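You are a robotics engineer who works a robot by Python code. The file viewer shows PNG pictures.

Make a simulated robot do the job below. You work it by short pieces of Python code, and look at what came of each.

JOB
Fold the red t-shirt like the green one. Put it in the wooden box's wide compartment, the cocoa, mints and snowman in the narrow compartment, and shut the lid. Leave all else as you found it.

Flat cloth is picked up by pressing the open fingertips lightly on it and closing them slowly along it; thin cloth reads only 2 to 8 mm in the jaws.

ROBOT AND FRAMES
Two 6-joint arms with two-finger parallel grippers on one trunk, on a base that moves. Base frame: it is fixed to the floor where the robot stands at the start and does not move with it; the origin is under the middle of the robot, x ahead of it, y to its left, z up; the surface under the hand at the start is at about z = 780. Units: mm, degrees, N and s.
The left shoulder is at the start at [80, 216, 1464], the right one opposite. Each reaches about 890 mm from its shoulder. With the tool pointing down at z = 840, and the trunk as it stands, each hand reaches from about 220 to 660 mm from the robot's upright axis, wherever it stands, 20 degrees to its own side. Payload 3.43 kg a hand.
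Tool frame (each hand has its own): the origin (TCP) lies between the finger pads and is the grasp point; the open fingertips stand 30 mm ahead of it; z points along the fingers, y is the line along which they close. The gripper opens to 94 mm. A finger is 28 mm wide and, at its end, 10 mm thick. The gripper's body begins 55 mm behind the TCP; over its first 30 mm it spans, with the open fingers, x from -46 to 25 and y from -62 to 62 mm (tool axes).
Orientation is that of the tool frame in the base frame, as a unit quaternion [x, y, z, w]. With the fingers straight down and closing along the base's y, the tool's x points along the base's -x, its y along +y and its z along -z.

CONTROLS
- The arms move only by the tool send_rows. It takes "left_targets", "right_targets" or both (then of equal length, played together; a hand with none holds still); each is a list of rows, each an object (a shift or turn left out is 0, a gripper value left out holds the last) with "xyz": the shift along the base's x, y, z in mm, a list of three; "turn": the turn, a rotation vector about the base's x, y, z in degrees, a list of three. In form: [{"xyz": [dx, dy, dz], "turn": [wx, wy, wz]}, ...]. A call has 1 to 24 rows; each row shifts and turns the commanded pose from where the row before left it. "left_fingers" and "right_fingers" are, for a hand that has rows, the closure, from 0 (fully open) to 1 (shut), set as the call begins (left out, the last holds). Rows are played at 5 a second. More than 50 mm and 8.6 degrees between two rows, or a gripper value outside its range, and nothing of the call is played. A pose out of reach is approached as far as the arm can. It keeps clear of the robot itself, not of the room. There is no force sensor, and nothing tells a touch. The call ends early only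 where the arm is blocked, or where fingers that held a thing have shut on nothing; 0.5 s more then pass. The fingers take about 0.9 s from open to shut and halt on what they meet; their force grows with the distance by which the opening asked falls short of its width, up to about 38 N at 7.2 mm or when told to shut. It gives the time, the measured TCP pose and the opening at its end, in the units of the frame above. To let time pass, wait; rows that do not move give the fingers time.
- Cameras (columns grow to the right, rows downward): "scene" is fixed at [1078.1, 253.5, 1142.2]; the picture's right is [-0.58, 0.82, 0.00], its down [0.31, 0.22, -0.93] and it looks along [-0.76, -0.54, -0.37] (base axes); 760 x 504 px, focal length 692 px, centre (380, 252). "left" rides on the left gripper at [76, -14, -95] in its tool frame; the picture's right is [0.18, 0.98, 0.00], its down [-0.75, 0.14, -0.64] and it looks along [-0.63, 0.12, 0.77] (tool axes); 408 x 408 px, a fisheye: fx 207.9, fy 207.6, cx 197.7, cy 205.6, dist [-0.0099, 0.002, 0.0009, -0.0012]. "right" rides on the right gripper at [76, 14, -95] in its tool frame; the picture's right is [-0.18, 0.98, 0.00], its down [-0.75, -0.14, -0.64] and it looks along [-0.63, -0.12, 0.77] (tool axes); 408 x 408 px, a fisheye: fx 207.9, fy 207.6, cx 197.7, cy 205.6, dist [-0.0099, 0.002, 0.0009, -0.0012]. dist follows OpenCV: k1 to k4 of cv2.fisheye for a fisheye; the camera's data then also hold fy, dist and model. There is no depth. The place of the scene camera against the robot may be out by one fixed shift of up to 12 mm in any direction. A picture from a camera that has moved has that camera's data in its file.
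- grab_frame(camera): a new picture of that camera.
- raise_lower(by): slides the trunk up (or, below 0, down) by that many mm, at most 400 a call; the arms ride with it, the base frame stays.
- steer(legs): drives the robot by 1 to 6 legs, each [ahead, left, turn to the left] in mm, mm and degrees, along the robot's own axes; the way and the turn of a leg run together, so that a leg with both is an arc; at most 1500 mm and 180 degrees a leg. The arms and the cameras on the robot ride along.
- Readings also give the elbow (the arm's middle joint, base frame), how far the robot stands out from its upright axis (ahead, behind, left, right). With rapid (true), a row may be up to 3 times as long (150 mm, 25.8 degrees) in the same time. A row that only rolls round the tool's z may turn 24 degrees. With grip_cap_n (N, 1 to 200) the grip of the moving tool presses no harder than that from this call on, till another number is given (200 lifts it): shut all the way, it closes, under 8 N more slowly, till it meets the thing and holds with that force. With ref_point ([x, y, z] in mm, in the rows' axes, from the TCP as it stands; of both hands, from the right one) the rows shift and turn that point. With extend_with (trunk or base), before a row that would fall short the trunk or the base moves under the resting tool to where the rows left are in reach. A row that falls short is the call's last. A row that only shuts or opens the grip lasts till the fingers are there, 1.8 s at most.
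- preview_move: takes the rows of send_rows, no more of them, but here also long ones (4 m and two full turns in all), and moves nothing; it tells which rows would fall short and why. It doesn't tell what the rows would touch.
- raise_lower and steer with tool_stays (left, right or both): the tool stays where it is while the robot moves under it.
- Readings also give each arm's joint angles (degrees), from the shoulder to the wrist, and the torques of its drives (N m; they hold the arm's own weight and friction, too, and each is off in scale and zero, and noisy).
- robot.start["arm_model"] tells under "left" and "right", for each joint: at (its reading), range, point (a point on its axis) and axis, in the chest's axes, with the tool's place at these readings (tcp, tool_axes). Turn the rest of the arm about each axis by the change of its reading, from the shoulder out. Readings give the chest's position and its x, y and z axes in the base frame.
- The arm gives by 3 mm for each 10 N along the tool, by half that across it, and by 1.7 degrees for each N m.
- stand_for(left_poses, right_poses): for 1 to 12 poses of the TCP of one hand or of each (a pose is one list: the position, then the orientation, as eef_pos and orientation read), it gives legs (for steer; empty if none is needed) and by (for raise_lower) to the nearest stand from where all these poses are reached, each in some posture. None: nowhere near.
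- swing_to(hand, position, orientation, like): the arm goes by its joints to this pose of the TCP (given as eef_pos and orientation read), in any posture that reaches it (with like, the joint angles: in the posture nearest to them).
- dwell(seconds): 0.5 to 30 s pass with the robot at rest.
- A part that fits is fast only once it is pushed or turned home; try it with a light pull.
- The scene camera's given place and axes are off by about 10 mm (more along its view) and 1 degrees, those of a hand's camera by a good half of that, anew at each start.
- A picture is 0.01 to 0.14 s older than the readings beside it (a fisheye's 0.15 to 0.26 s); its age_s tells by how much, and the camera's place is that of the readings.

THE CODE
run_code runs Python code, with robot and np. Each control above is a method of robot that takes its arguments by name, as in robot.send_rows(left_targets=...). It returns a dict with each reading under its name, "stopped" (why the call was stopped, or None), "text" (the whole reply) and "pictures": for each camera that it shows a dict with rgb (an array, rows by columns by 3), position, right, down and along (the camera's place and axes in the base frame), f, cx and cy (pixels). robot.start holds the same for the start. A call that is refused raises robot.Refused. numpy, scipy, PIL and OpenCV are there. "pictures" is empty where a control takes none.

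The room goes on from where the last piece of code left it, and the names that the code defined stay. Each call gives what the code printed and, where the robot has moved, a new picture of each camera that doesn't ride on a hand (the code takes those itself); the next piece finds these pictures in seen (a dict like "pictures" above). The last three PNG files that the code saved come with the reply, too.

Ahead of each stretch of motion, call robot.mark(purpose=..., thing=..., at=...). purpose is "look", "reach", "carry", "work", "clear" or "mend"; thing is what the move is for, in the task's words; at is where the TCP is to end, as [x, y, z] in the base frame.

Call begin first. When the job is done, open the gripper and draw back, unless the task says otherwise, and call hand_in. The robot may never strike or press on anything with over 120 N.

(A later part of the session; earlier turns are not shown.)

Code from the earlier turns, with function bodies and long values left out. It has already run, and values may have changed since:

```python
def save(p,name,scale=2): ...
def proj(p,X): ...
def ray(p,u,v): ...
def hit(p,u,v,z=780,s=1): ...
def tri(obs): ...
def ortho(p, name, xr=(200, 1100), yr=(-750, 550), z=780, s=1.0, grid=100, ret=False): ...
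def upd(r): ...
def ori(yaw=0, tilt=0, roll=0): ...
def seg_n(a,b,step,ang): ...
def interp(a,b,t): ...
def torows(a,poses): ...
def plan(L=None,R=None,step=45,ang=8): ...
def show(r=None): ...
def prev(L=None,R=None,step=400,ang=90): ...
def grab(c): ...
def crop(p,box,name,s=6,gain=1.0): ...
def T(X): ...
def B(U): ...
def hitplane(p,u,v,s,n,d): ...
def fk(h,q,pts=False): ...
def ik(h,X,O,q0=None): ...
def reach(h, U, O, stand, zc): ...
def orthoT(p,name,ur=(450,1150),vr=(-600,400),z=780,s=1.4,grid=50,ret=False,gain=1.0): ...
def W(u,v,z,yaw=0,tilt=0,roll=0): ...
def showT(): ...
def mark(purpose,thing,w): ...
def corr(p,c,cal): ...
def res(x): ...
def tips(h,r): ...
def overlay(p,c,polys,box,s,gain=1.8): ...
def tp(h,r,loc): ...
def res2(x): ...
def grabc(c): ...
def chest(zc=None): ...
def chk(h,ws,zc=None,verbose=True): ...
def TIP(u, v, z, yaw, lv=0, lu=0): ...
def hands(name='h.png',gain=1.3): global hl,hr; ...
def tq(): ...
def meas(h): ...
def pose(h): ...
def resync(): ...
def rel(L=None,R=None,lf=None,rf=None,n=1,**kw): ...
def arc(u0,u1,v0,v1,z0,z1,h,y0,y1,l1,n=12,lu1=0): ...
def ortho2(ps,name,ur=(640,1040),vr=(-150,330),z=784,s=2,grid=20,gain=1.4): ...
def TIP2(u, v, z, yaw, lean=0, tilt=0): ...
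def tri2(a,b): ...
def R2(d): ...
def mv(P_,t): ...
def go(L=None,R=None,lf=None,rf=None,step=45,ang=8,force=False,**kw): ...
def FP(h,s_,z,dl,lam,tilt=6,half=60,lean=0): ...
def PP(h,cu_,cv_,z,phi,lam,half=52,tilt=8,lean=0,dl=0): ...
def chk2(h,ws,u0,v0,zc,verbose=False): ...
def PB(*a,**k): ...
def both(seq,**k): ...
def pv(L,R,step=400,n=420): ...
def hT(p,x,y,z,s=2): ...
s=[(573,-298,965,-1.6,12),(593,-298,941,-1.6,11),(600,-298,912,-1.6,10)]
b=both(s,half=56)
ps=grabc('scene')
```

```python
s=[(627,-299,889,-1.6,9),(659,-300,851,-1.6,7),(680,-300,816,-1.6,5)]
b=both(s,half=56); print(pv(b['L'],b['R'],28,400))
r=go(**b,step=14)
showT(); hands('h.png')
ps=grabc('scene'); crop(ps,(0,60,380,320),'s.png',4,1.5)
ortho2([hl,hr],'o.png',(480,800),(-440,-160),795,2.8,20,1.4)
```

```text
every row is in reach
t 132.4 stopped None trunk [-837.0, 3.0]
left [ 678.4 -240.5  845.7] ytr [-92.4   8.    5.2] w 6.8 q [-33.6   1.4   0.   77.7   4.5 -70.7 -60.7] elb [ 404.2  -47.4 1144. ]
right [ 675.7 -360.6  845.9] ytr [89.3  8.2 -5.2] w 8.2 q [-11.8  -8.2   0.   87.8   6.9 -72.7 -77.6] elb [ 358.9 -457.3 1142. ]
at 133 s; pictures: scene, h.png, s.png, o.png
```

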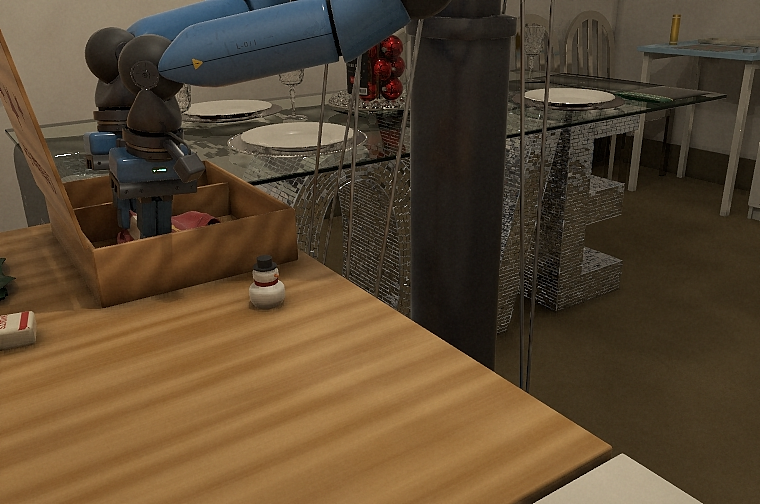

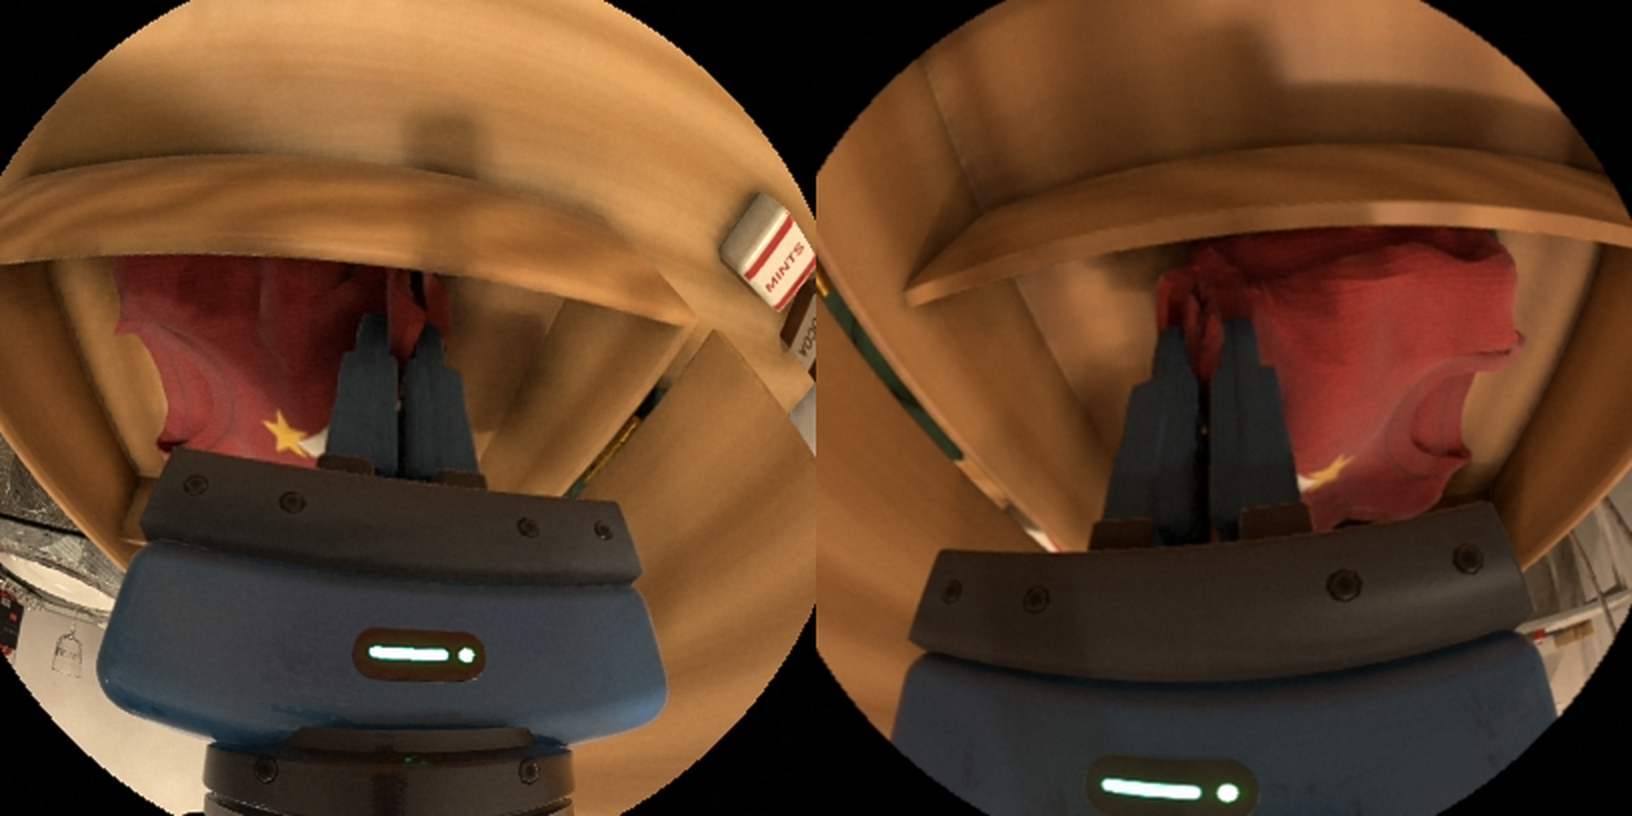

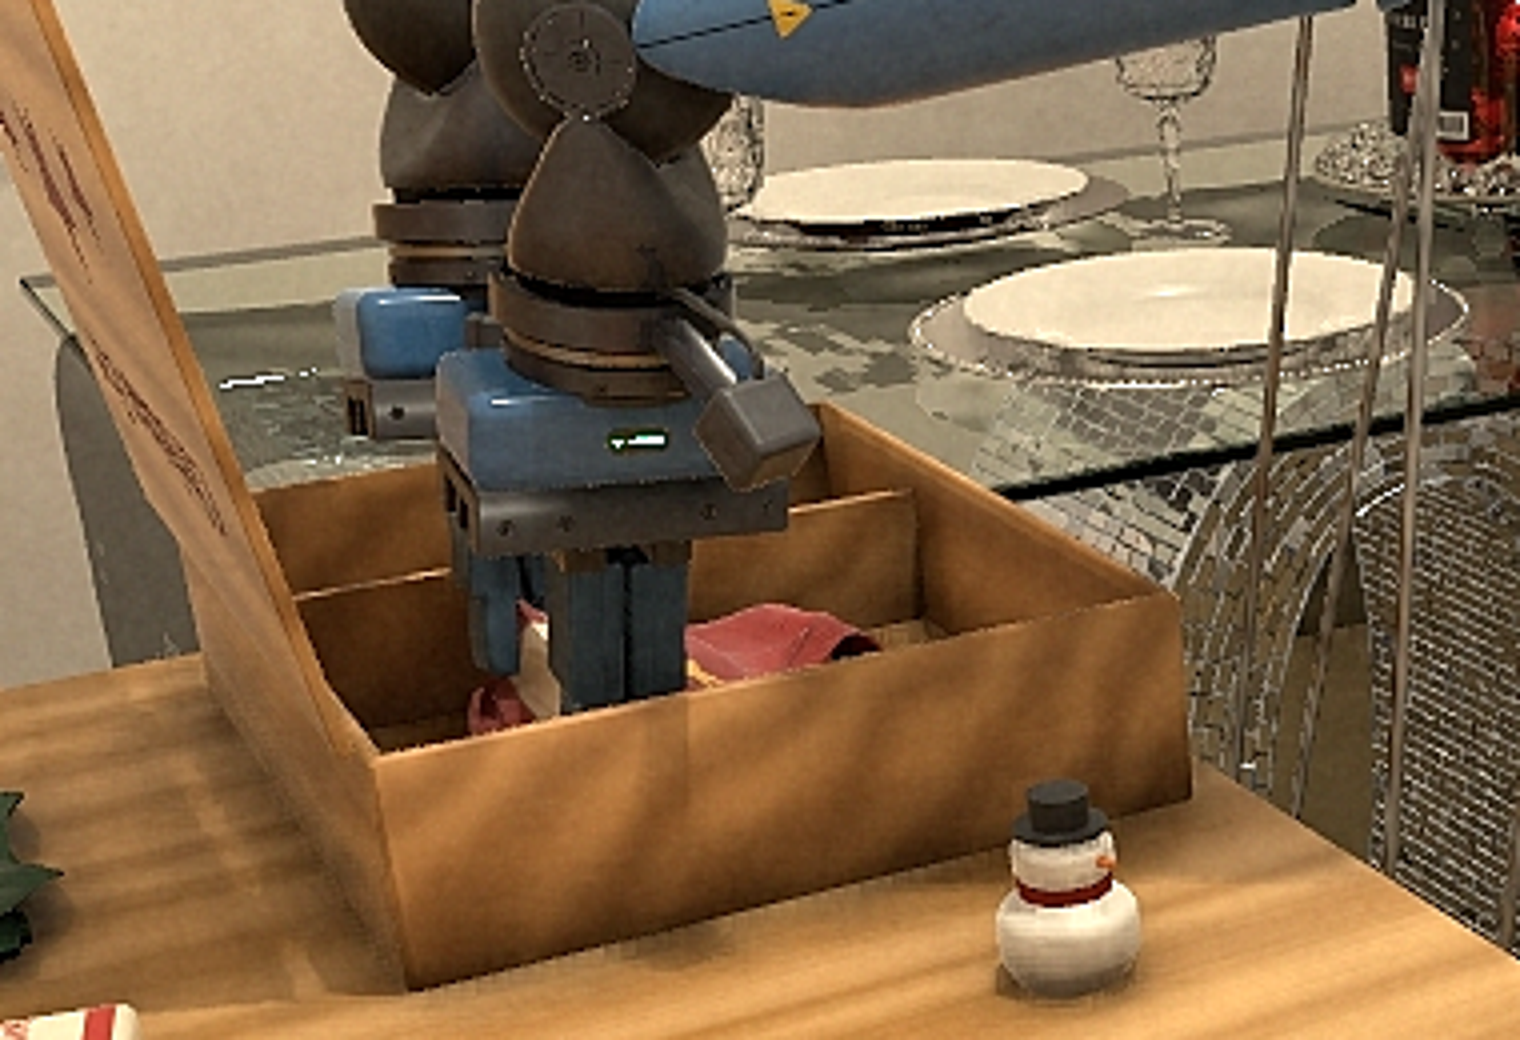

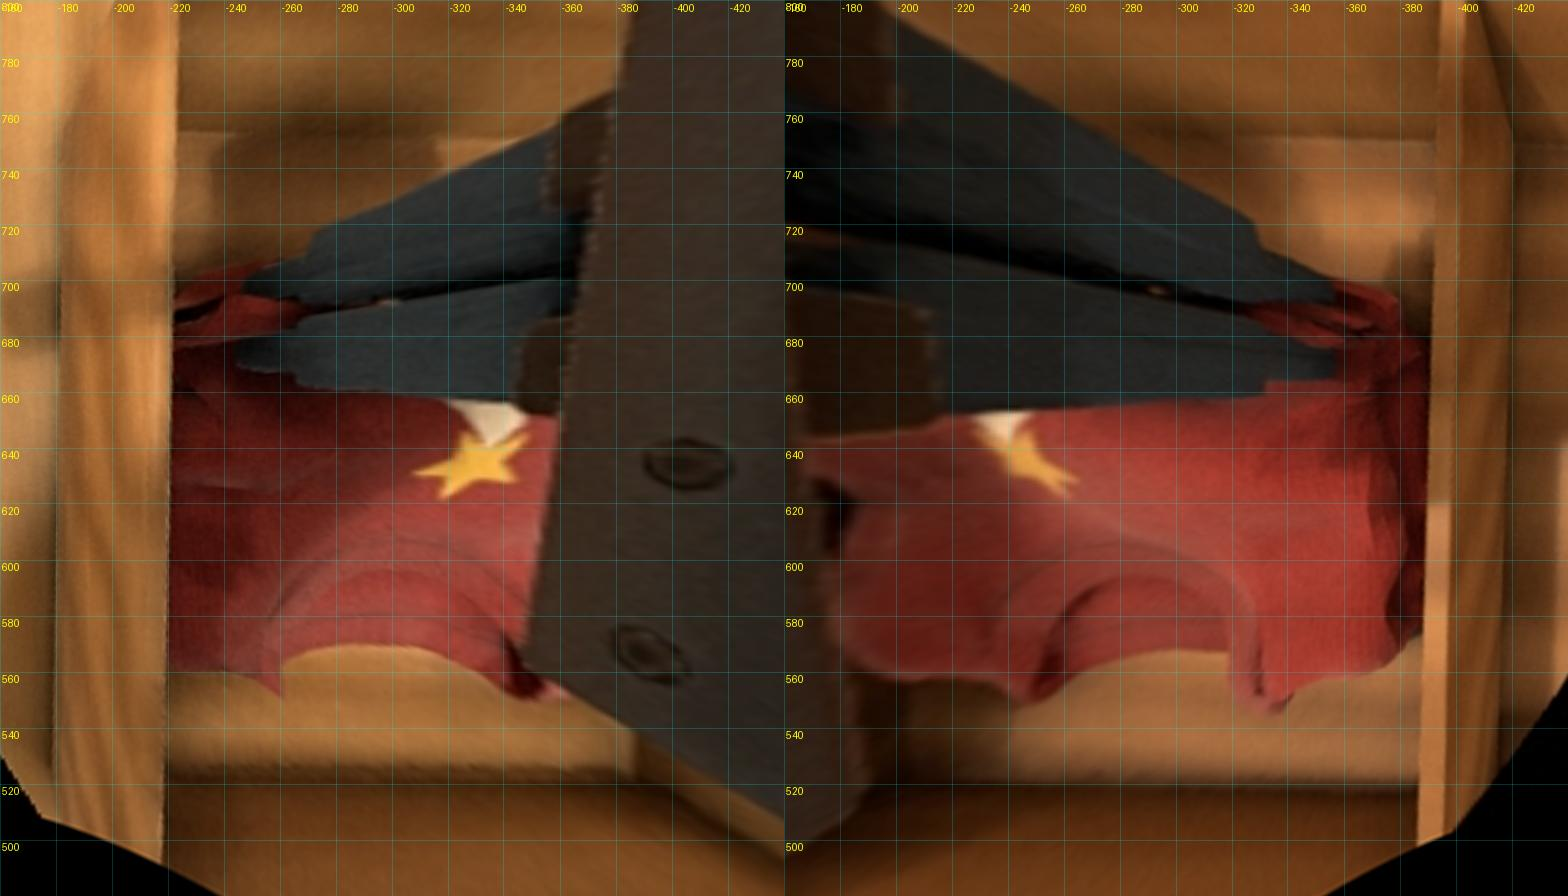

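```python
robot.mark(purpose='clear',thing='red t-shirt',at=[round(float(x),1) for x in PP('right',700,-300,900,-1.6,10,half=56)[0]])
s=[(682,-300,816,-1.6,5.5),(685,-300,816,-1.6,6),(690,-300,817,-1.6,6.5),(695,-300,818,-1.6,7),(700,-300,819,-1.6,8),(704,-300,821,-1.6,9)]
r=go(**both(s,half=56),lf=0.66,rf=0.66,step=14)
showT(); hands('h.png')
ps=grabc('scene'); crop(ps,(0,60,380,320),'s.png',4,1.5)
```

```text
t 134.2 stopped None trunk [-837.0, 3.0]
left [ 700.6 -241.1  850.5] ytr [-92.8   7.9   9.1] w 32.0 q [-32.9   2.5   0.   77.1   2.6 -67.8 -61.2] elb [ 409.7  -50.7 1145. ]
right [ 697.4 -360.6  850.8] ytr [89.6  7.9 -8.8] w 32.3 q [-11.6  -7.    0.   87.4   5.9 -70.1 -77.8] elb [ 366.7 -455.4 1141. ]
at 134 s; pictures: scene, h.png, s.png
```

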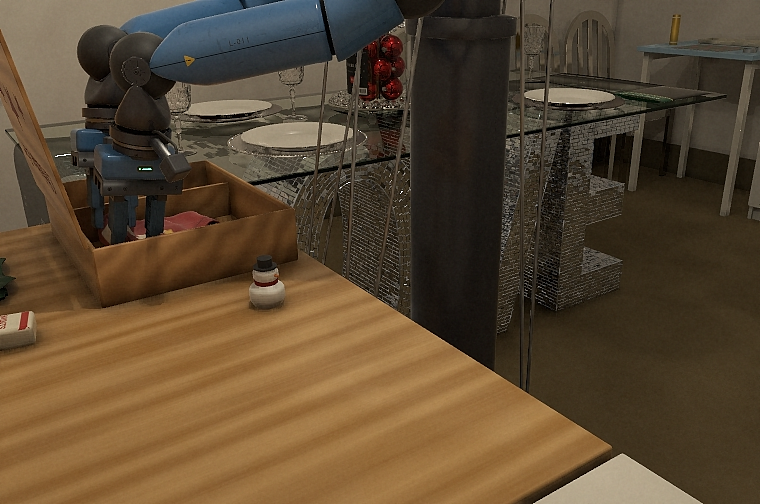

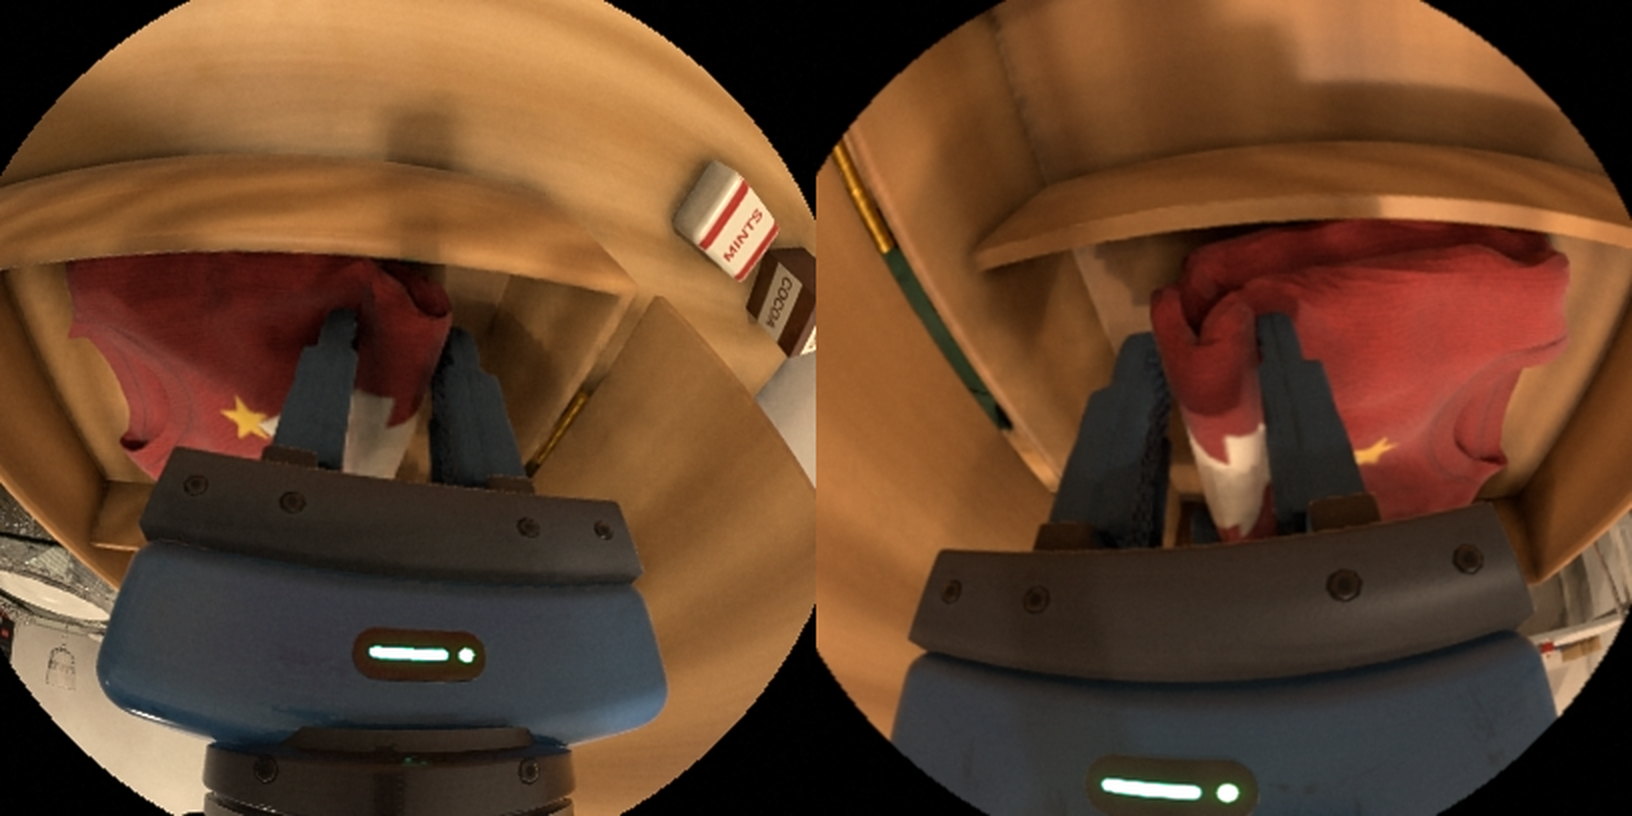

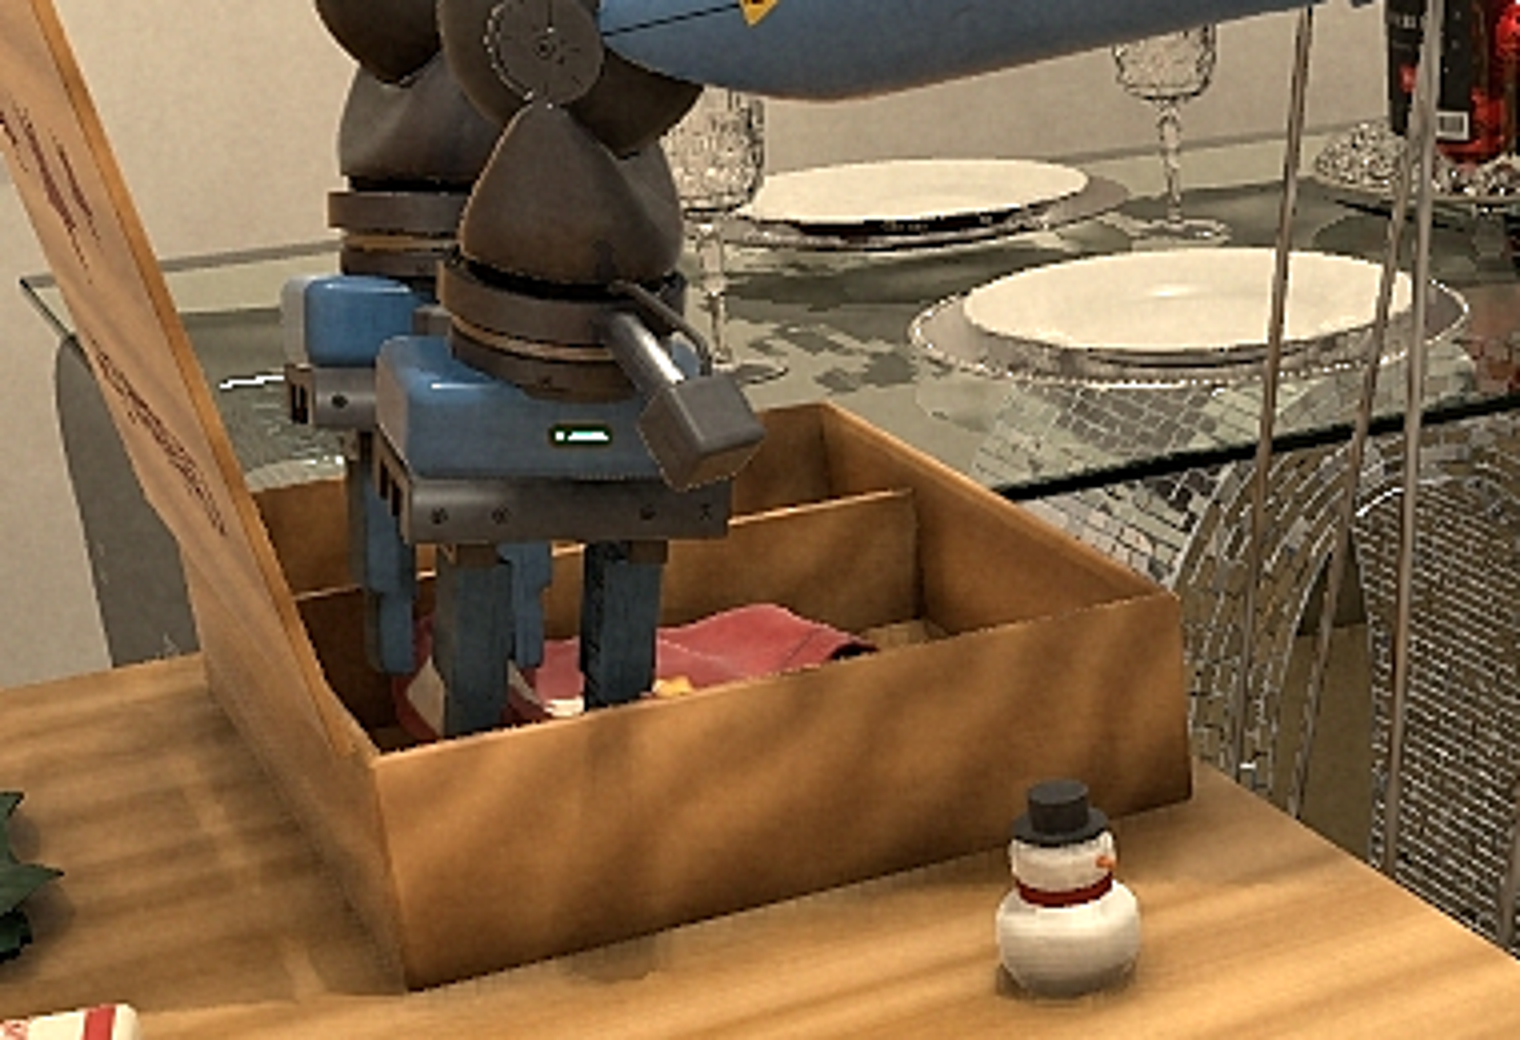

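```python
s=[(711,-300,824,-1.6,11),(717,-300,830,-1.6,13),(720,-300,842,-1.6,14),(715,-300,870,-1.6,14),(690,-300,925,-1.6,12)]
b=both(s,half=56); print(pv(b['L'],b['R'],28,400))
r=go(**b,step=22)
showT(); hands('h.png')
ps=grabc('scene'); crop(ps,(0,60,380,320),'s.png',4,1.5)
ortho2([hl,hr],'o.png',(480,800),(-440,-160),800,2.8,20,1.4)
```

```text
every row is in reach
t 136.4 stopped None trunk [-837.0, 3.0]
left [ 685.  -240.3  954.5] ytr [-93.3   7.8  12.2] w 32.0 q [-35.1  -3.3   0.  102.    0.3 -84.3 -58.5] elb [ 378.   -31.6 1142. ]
right [ 681.4 -361.1  954.3] ytr [ 90.    8.  -12.3] w 32.3 q [-12.7 -13.3   0.  111.5   4.7 -84.3 -75.3] elb [ 327.8 -465.7 1144. ]
at 136 s; pictures: scene, h.png, s.png, o.png
```

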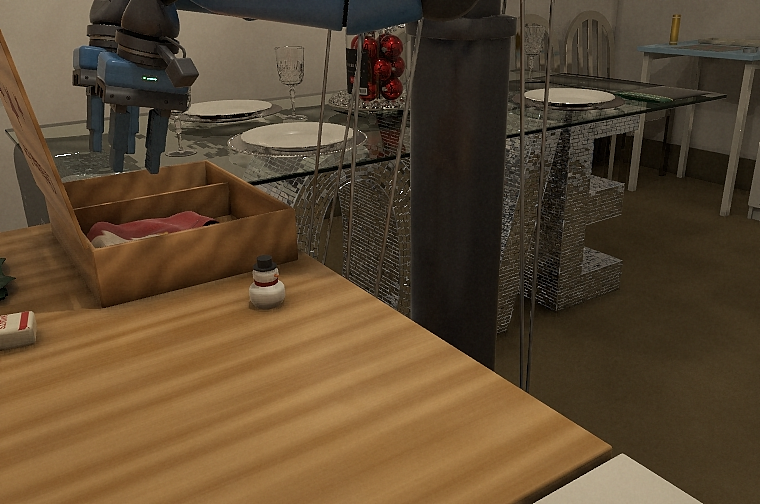

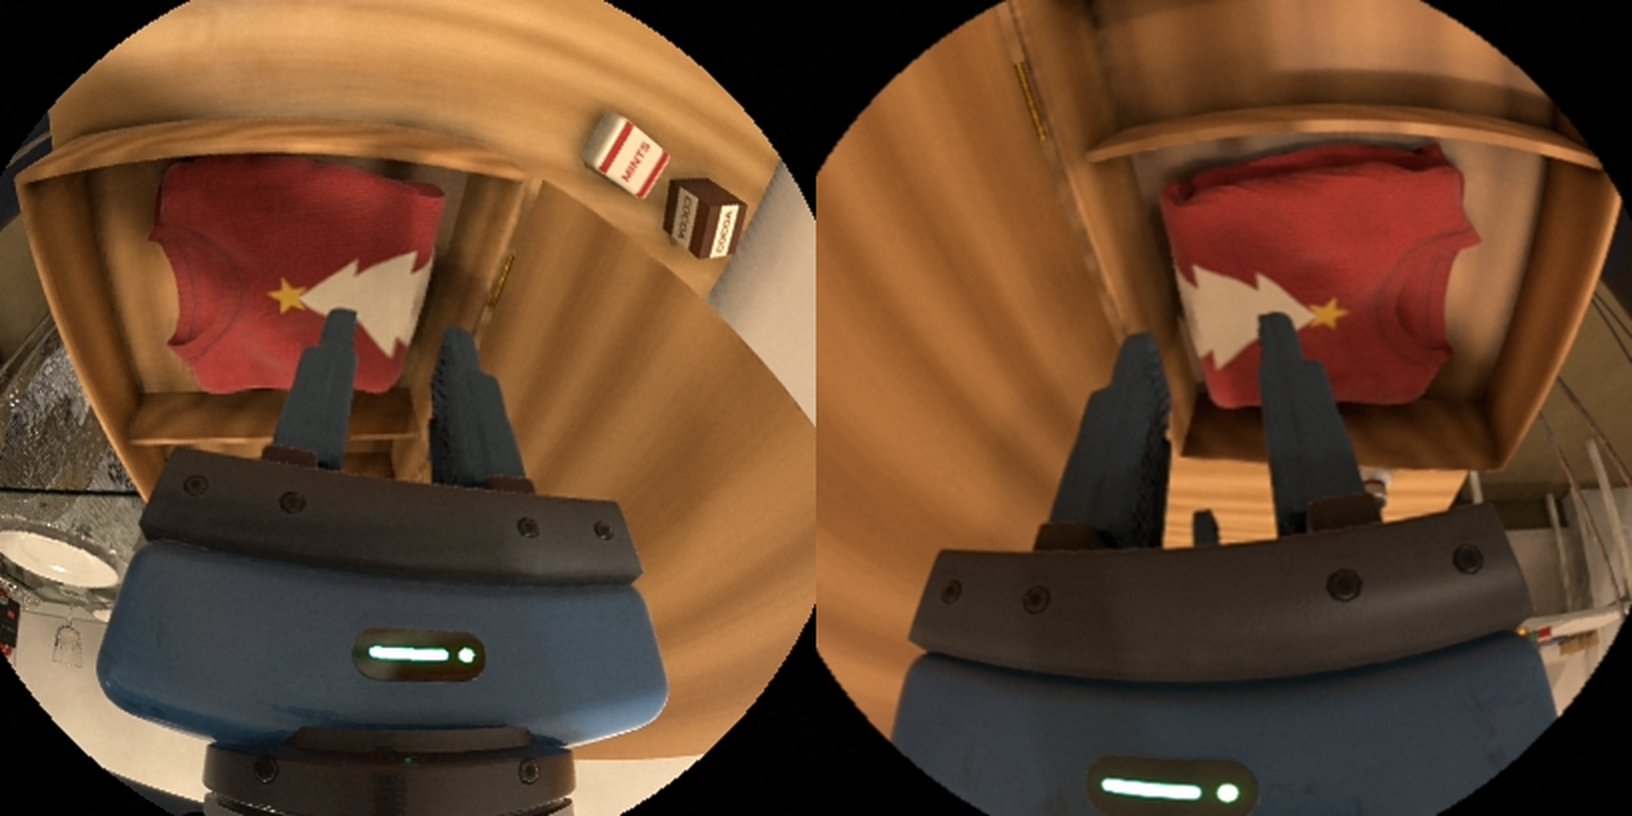

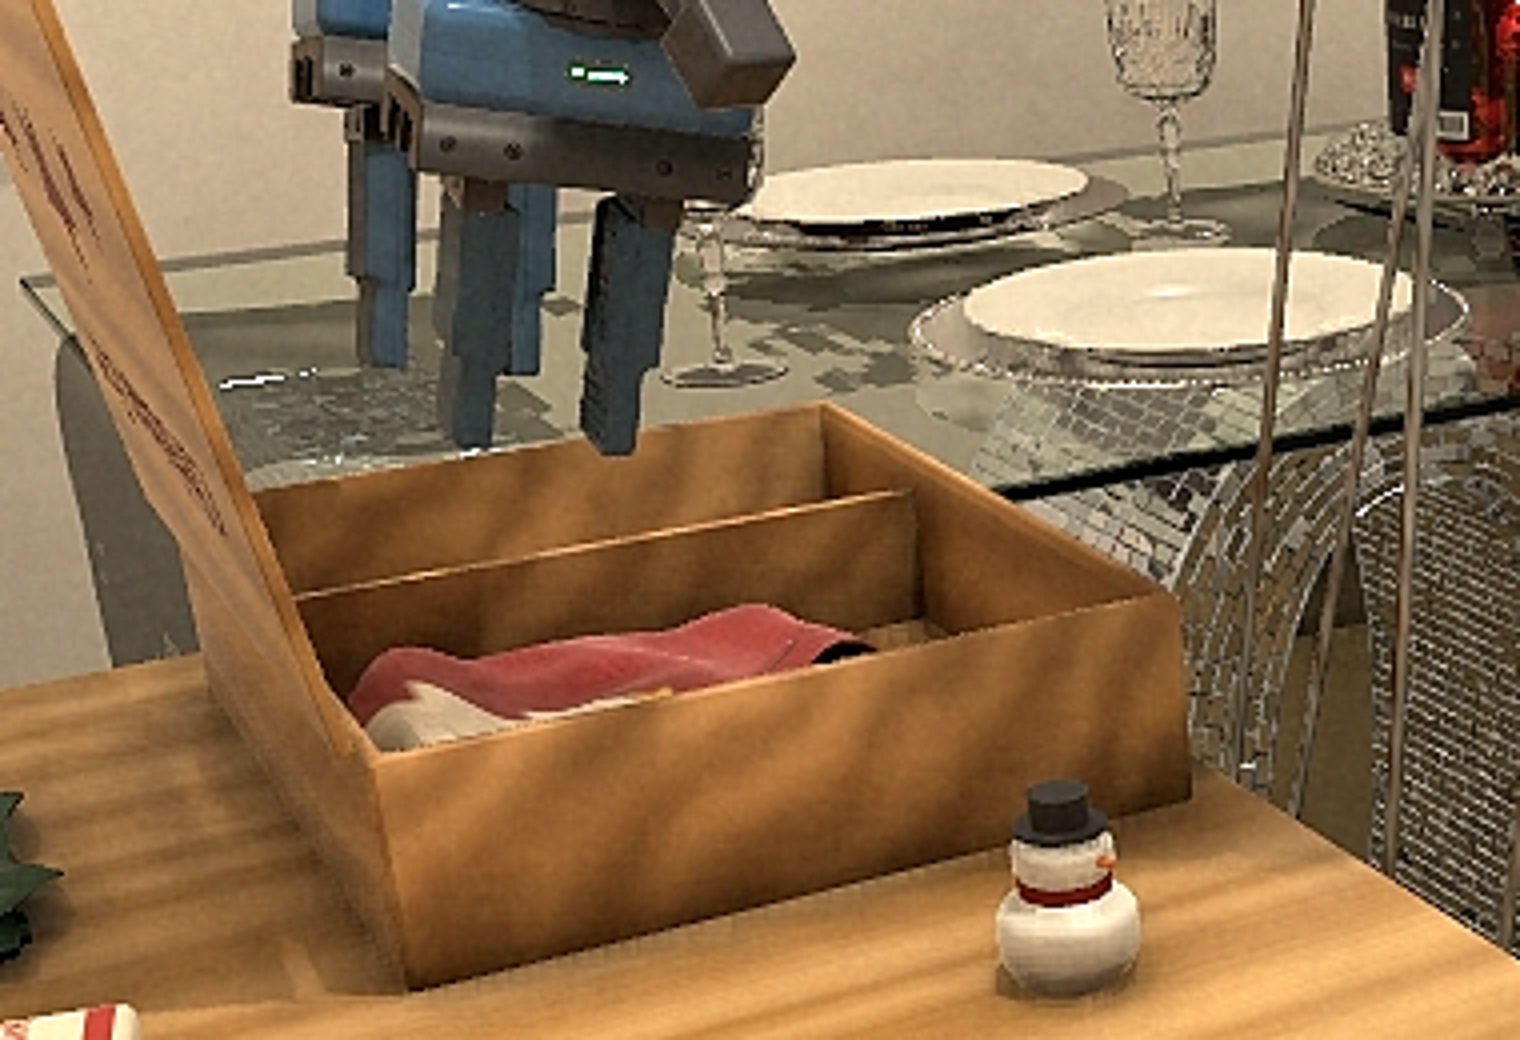

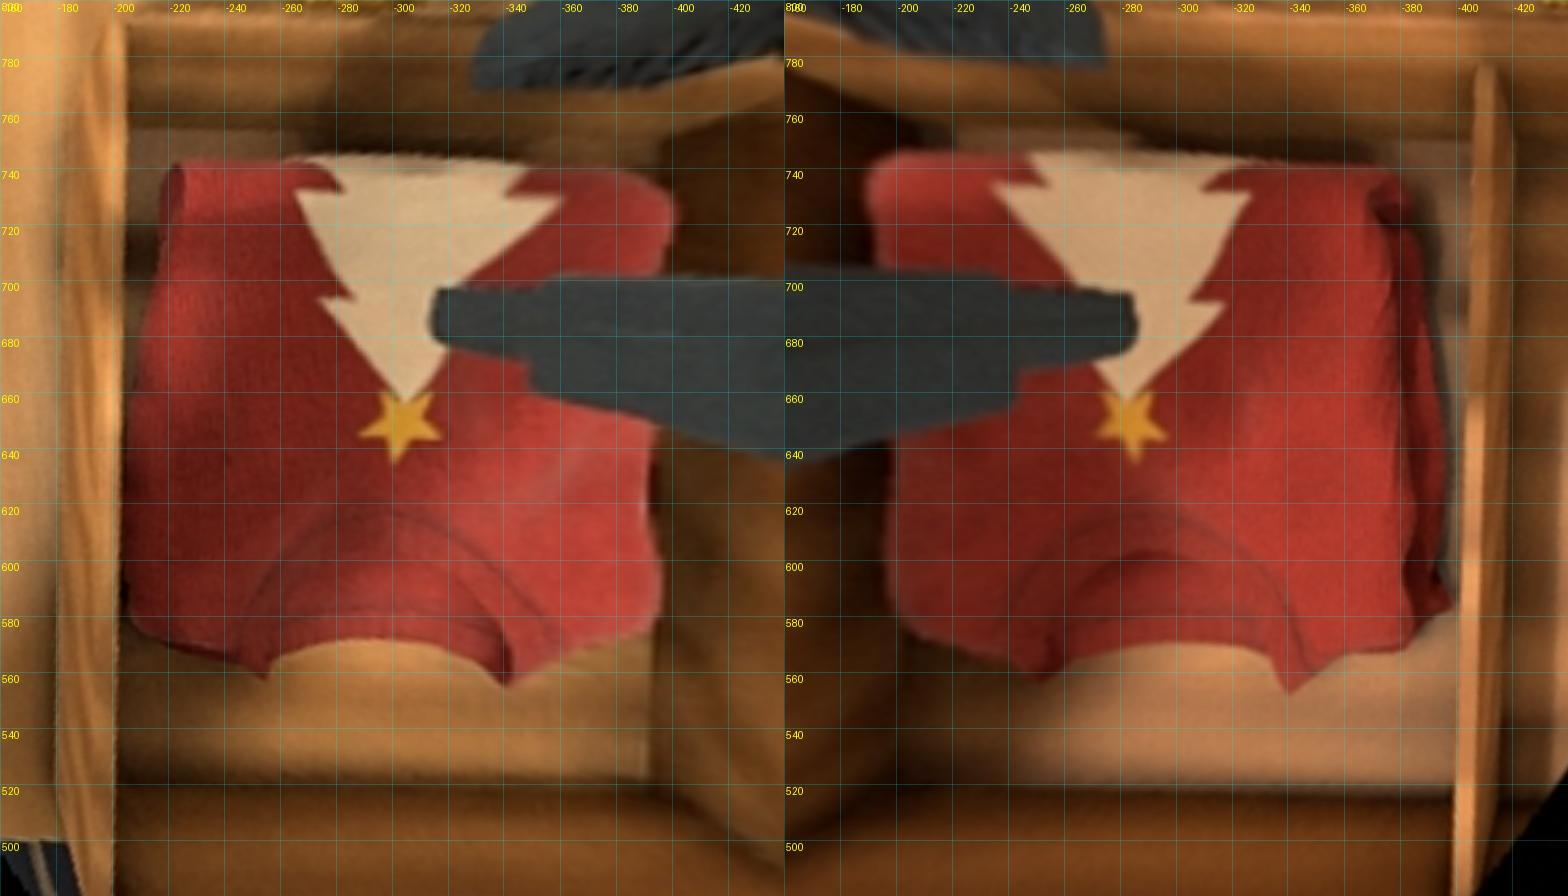

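```python
hlA=hl; hrA=hr
crop(hl,(280,45,390,145),'a.png',12,1.2)
ps=grabc('scene'); crop(ps,(0,290,70,370),'b.png',10,1.3)
orthoT(hl,'o.png',(800,1060),(-260,-80),780,5,10,gain=1.2)
print(T(hl['position']))
```

```text
[ 654.7 -146.2 1041.8]
at 136 s; pictures: a.png, b.png, o.png
```

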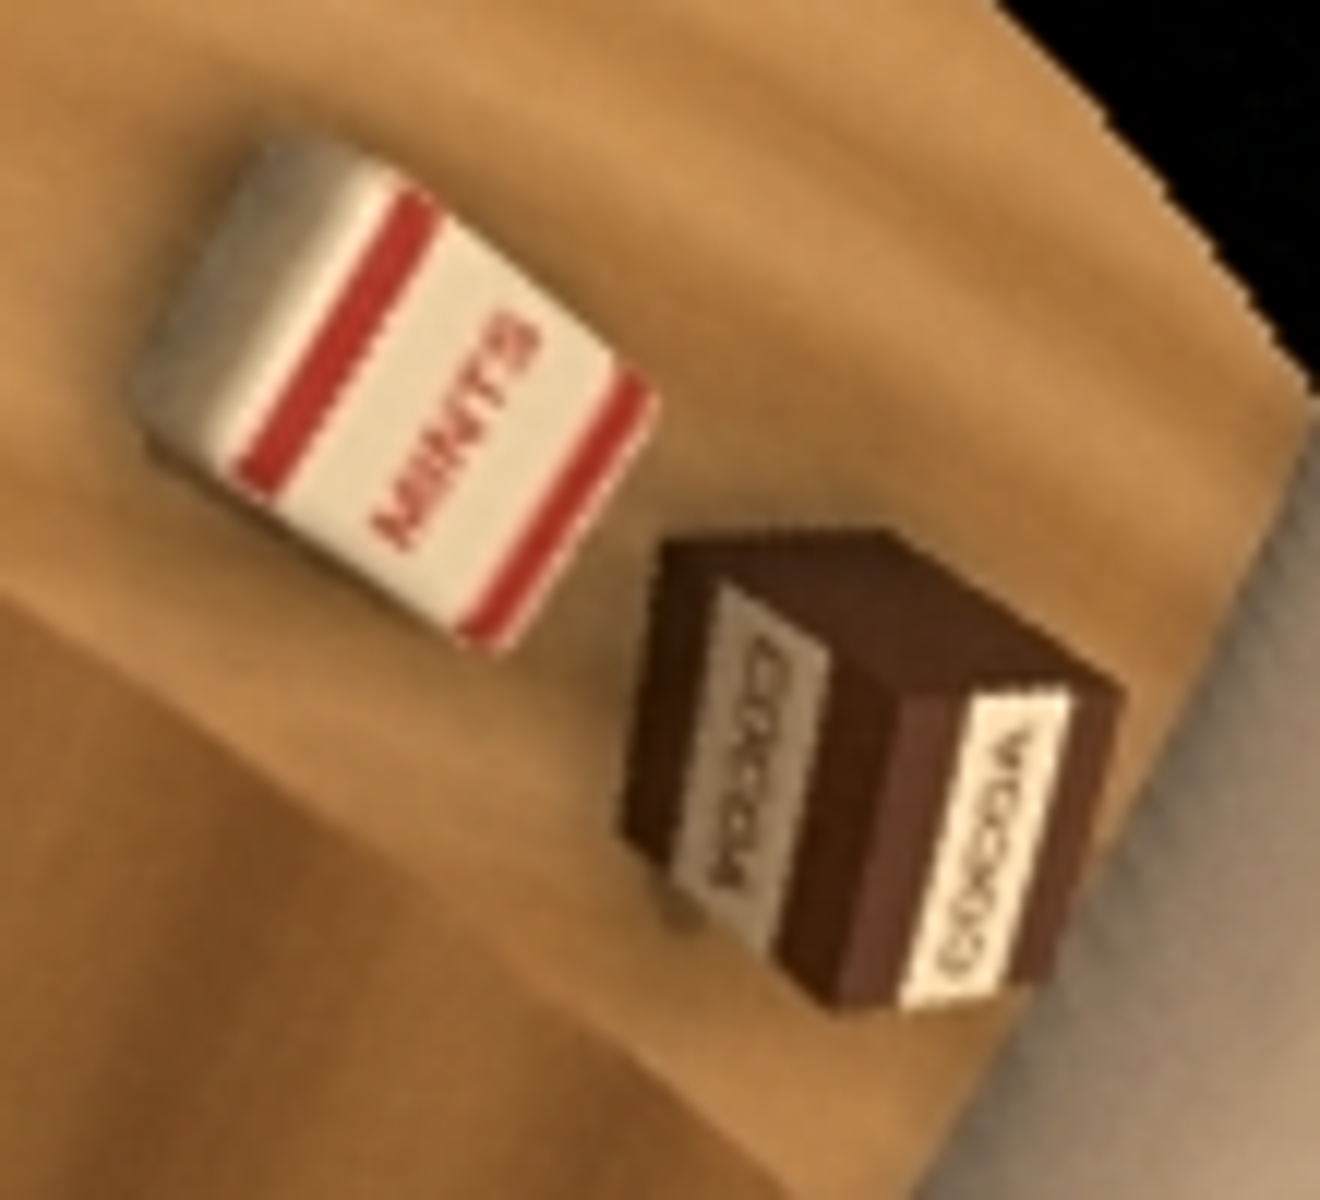

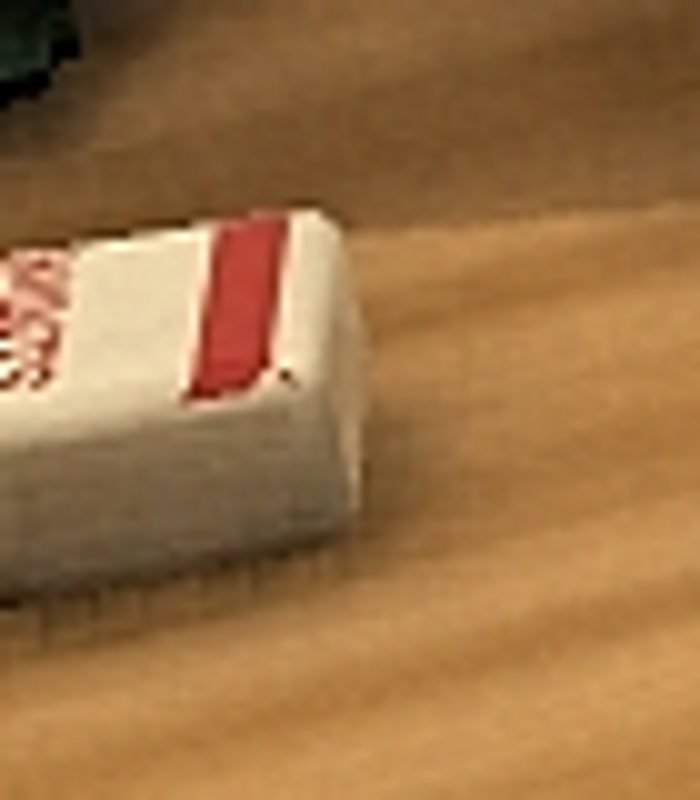

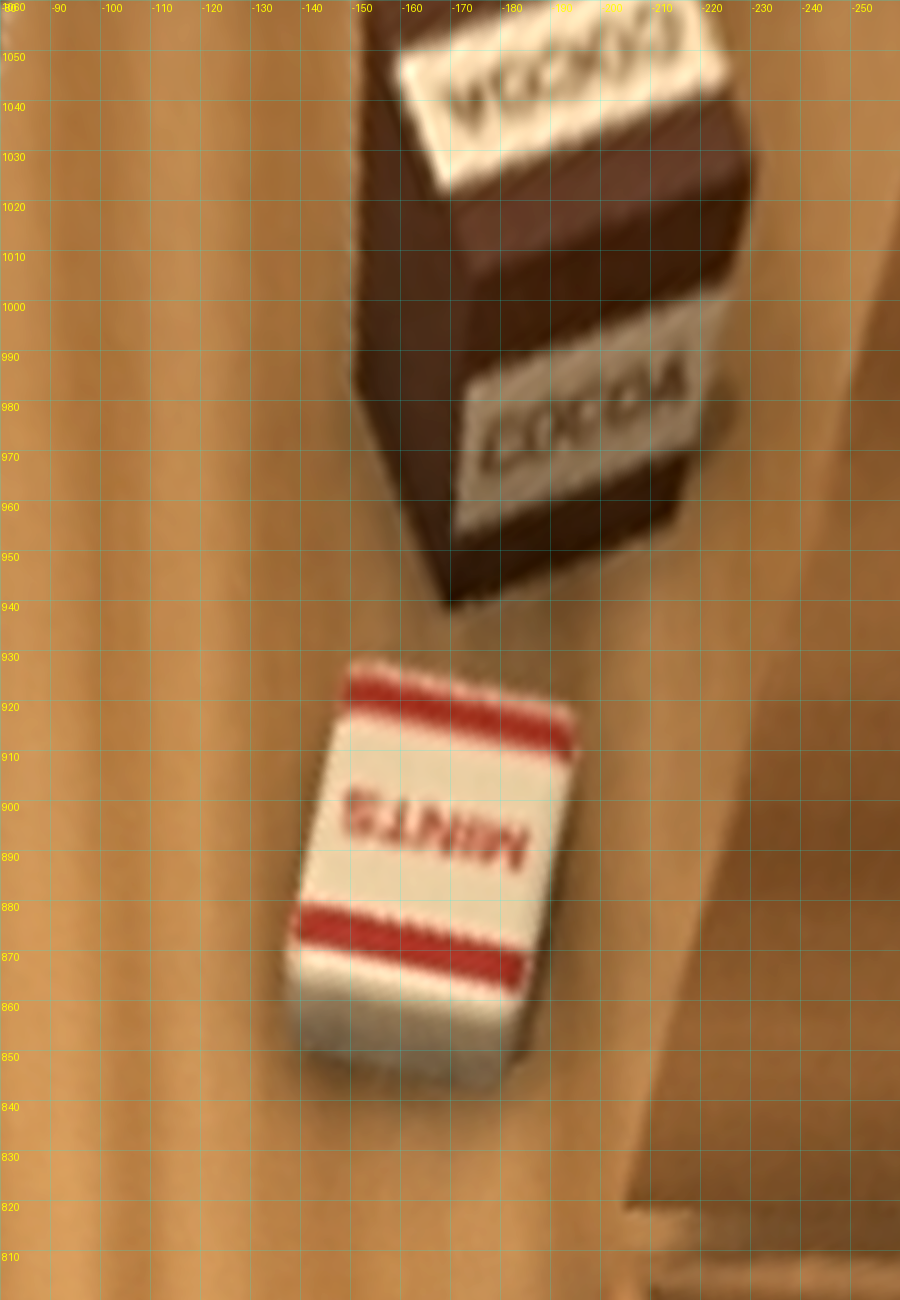

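```python
print('glass',hT(ps,176,155,750,1),hT(ps,291,120,750,1))
Lw=[TIP2(692,-150,928,-88,0,12),TIP2(730,-90,925,-82,0,16),TIP2(850,-85,905,-72,0,20)]
Rw=[PP('right',680,-400,928,-1.6,12,half=56),PP('right',668,-480,930,-1.6,12,half=56),PP('right',660,-545,930,-1.6,12,half=56)]
print(chk('left',Lw,None,True)); print(chk('right',Rw,None,True))
print(pv(Lw,Rw,45))
for zc in (1340,):
    print(chk('left',[Lw[-1],TIP2(958,-155,880,-68,0,20),TIP2(970,-183,795,-68,0,20),TIP2(960,-160,870,-68,0,20),TIP2(830,-90,885,-78,0,20),TIP2(700,-130,885,-88,0,20),TIP2(680,-300,885,-91.6,0,20),TIP2(692,-466,880,-91.6,0,20),TIP2(692,-466,800,-91.6,0,20),TIP2(874,-165,786,-102,0,20),TIP2(606,-466,870,-91.6,0,20),TIP2(606,-466,791,-91.6,0,20)],zc,True))
    print(chk('right',[Rw[-1]],zc,True))
```

```text
glass [ 395.4 -995.7  750. ] [  -27.  -1209.1   750. ]
left [ 691.8 -143.8  957.3] q [-14.6  -3.4   0.  102.9  11.6 -96.2 -72.9] err 0.0 elb [ 380.   -26.3 1141.7] wr [ 690.4 -101.1 1157.8]
left [728.8 -81.8 953.8] q [ -1.6  -0.1   0.   98.1  15.9 -95.4 -79.7] err 0.0 elb [ 401.5  -23.  1143.2] wr [ 721.1  -25.7 1150.9]
left [846.8 -75.2 933.2] q [  0.7  17.4   0.   71.   19.3 -83.1 -75.2] err 0.0 elb [ 508.9  -18.2 1171.1] wr [ 825.2   -8.4 1125.8]
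[0. 0. 0.]
right [ 672.1 -460.   957.1] q [  8.5 -15.6   0.  113.8   9.2 -87.2 -96.2] err 0.0 elb [ 312.2 -445.9 1146.6] wr [ 629.1 -487.3 1155.6]
right [ 660.1 -540.   959.1] q [  26.1  -13.8    0.   112.7   12.1  -91.  -113.1] err 0.0 elb [ 327.4 -432.6 1144.9] wr [ 617.1 -567.3 1157.6]
right [ 652.1 -605.   959.1] q [  38.2   -9.6    0.   109.    13.5  -94.2 -124.7] err 0.0 elb [ 354.4 -439.6 1142.2] wr [ 609.1 -632.3 1157.6]
[0. 0. 0.]
every row is in reach
left [846.8 -75.2 933.2] q [   0.7   20.4    0.    96.8   20.5 -110.2  -65.5] err 0.0 elb [ 526.   -17.7 1013.5] wr [ 825.2   -8.5 1125.8]
left [ 954.2 -145.5  908.2] q [ -7.   37.    0.   64.7  17.6 -91.9 -60.1] err 0.0 elb [ 611.1  -47.9 1072.9] wr [ 928.   -80.4 1100.8]
left [ 966.2 -173.5  823.2] q [ -9.6  42.6   0.   39.1  18.1 -72.1 -63.7] err 0.0 elb [ 634.5  -62.8 1098.5] wr [ 940.  -108.4 1015.8]
left [ 956.2 -150.5  898.2] q [ -7.4  37.3   0.   62.2  17.5 -89.8 -60.2] err 0.0 elb [ 612.6  -50.1 1074.5] wr [ 930.   -85.4 1090.8]
left [827.9 -80.  913.2] q [   0.4   17.6    0.    97.2   20.9 -109.8  -71.4] err 0.0 elb [ 509.7  -19.  1005.9] wr [ 813.4  -11.3 1105.8]
left [ 699.6 -119.7  913.2] q [  -5.7    0.     0.   119.8   22.2 -115.   -72.9] err 3.0 elb [402.1 -25.7 977.8] wr [ 694.9  -49.4 1103.9]
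left [ 680.3 -289.7  913.2] q [ -32.9    6.5    0.   112.5   18.1 -107.7  -52.5] err 0.0 elb [431.1 -63.7 984.3] wr [ 682.3 -219.6 1105.8]
left [ 692.3 -455.7  908.2] q [-48.9  23.7   0.   86.9  13.8 -95.8 -40.6] err 0.0 elb [ 485.9 -155.9 1023.4] wr [ 694.3 -385.6 1100.8]
left [ 692.3 -455.7  828.2] q [-48.9  22.    0.   75.1  13.8 -82.6 -43.9] err 0.0 elb [ 479.5 -148.8 1018.2] wr [ 694.3 -385.6 1020.8]
left [ 876.1 -155.   814.2] q [ -8.   29.8   0.   60.2  19.9 -91.7 -94.8] err 0.0 elb [ 575.6  -48.1 1044.1] wr [ 890.8  -86.3 1006.8]
left [ 606.3 -455.7  898.2] q [-57.3  15.1   0.   98.   11.5 -96.5 -32.5] err 0.0 elb [ 437.7 -131.  1000. ] wr [ 608.3 -385.6 1090.8]
left [ 606.3 -455.7  819.2] q [-57.3  13.    0.   86.6  11.5 -83.2 -35.2] err 0.0 elb [ 430.5 -120.4  995.4] wr [ 608.3 -385.6 1011.8]
[0. 0. 0. 0. 0. 3. 0. 0. 0. 0. 0. 0.]
right [ 652.1 -605.   959.1] q [  38.2   -6.     0.   133.5   15.8 -115.  -117.3] err 26.3 elb [ 372.4 -453.2  975.9] wr [ 591.4 -618.7 1140. ]
[26.]
at 136 s; pictures: scene
```

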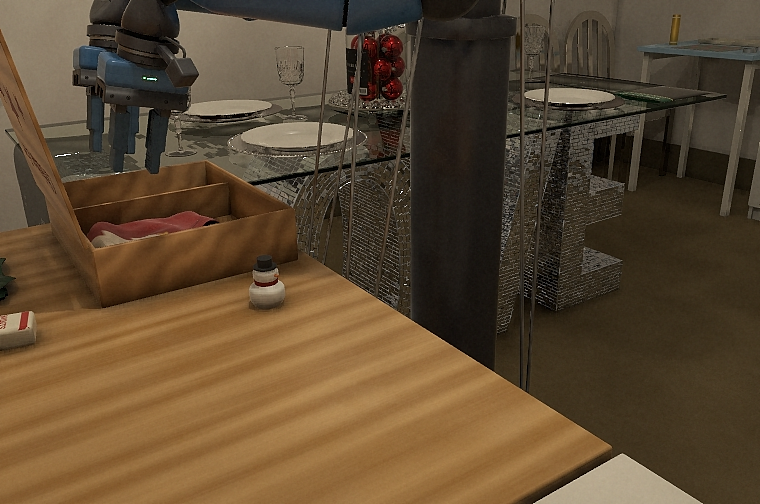

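```python
Lw=[TIP2(692,-150,922,-88,-8,12),TIP2(735,-88,912,-82,-4,16),TIP2(860,-88,895,-72,0,20)]
print(T(Lw[0][0]),T(Lw[0][0]-Lw[0][1].apply([0,0,205])))
if T(Lw[0][0]-Lw[0][1].apply([0,0,205]))[0]>692:
    Lw=[TIP2(692,-150,922,-88,8,12),TIP2(735,-88,912,-82,4,16),TIP2(860,-88,895,-72,0,20)]; SG=1
else: SG=-1
print('lean sign toward robot',SG)
Rw=[PP('right',682,-400,918,-1.6,15,half=56),PP('right',675,-480,905,-1.6,19,half=56),PP('right',668,-545,890,-1.6,22,half=56)]
print(chk('right',[Rw[-1]],1350,True),chk('left',[Lw[-1]],1350,True))
mark('reach','cocoa',TIP2(970,-183,797,-68,0,20))
r=go(L=Lw,R=Rw,lf=0.2,step=40)
r=upd(robot.raise_lower(by=-155,tool_stays='both')); resync(); print(r['text'][:200]); showT()
hands('h.png')
orthoT(hl,'o.png',(820,1060),(-280,-80),830,5,10,gain=1.2)
```

```text
[ 696.  -143.7  951.1] [ 723.  -100.5 1149.6]
lean sign toward robot 1
right [ 655.2 -604.8  917.5] q [  42.    -9.9    0.   128.4   20.8 -105.2 -122.9] err 0.0 elb [ 353.9 -437.1  986.8] wr [ 578.3 -631.2 1105.8]
left [856.8 -78.2 923.2] q [   0.3   20.9    0.    92.3   20.  -106.2  -66.6] err 0.0 elb [ 528.8  -18.8 1024.9] wr [ 835.2  -11.5 1115.8]
[0.] [0.]
t: 141.8
left_eef_pos: [774.8, -374.1, 923.9]
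left_orientation: [0.711, 0.681, -0.125, 0.12]
left_grip_width: 75.5
left_joint angles: [0.1, 20.8, 0.0, 92.6, 19.9, -106.4, -66.4]
left_joint torques: [0
t 141.8 stopped None trunk [-682.0, 158.0]
left [856.7 -79.1 923.9] ytr [-72.  20.   0.] w 75.5 q [   0.1   20.8    0.    92.6   19.9 -106.4  -66.4] elb [ 528.2  -19.2 1025. ]
right [ 655.3 -605.7  918.9] ytr [ 91.5   7.2 -22. ] w 32.3 q [  42.    -9.7    0.   128.5   20.6 -105.7 -123.1] elb [ 355.  -438.4  987. ]
at 142 s; pictures: scene, h.png, o.png
```

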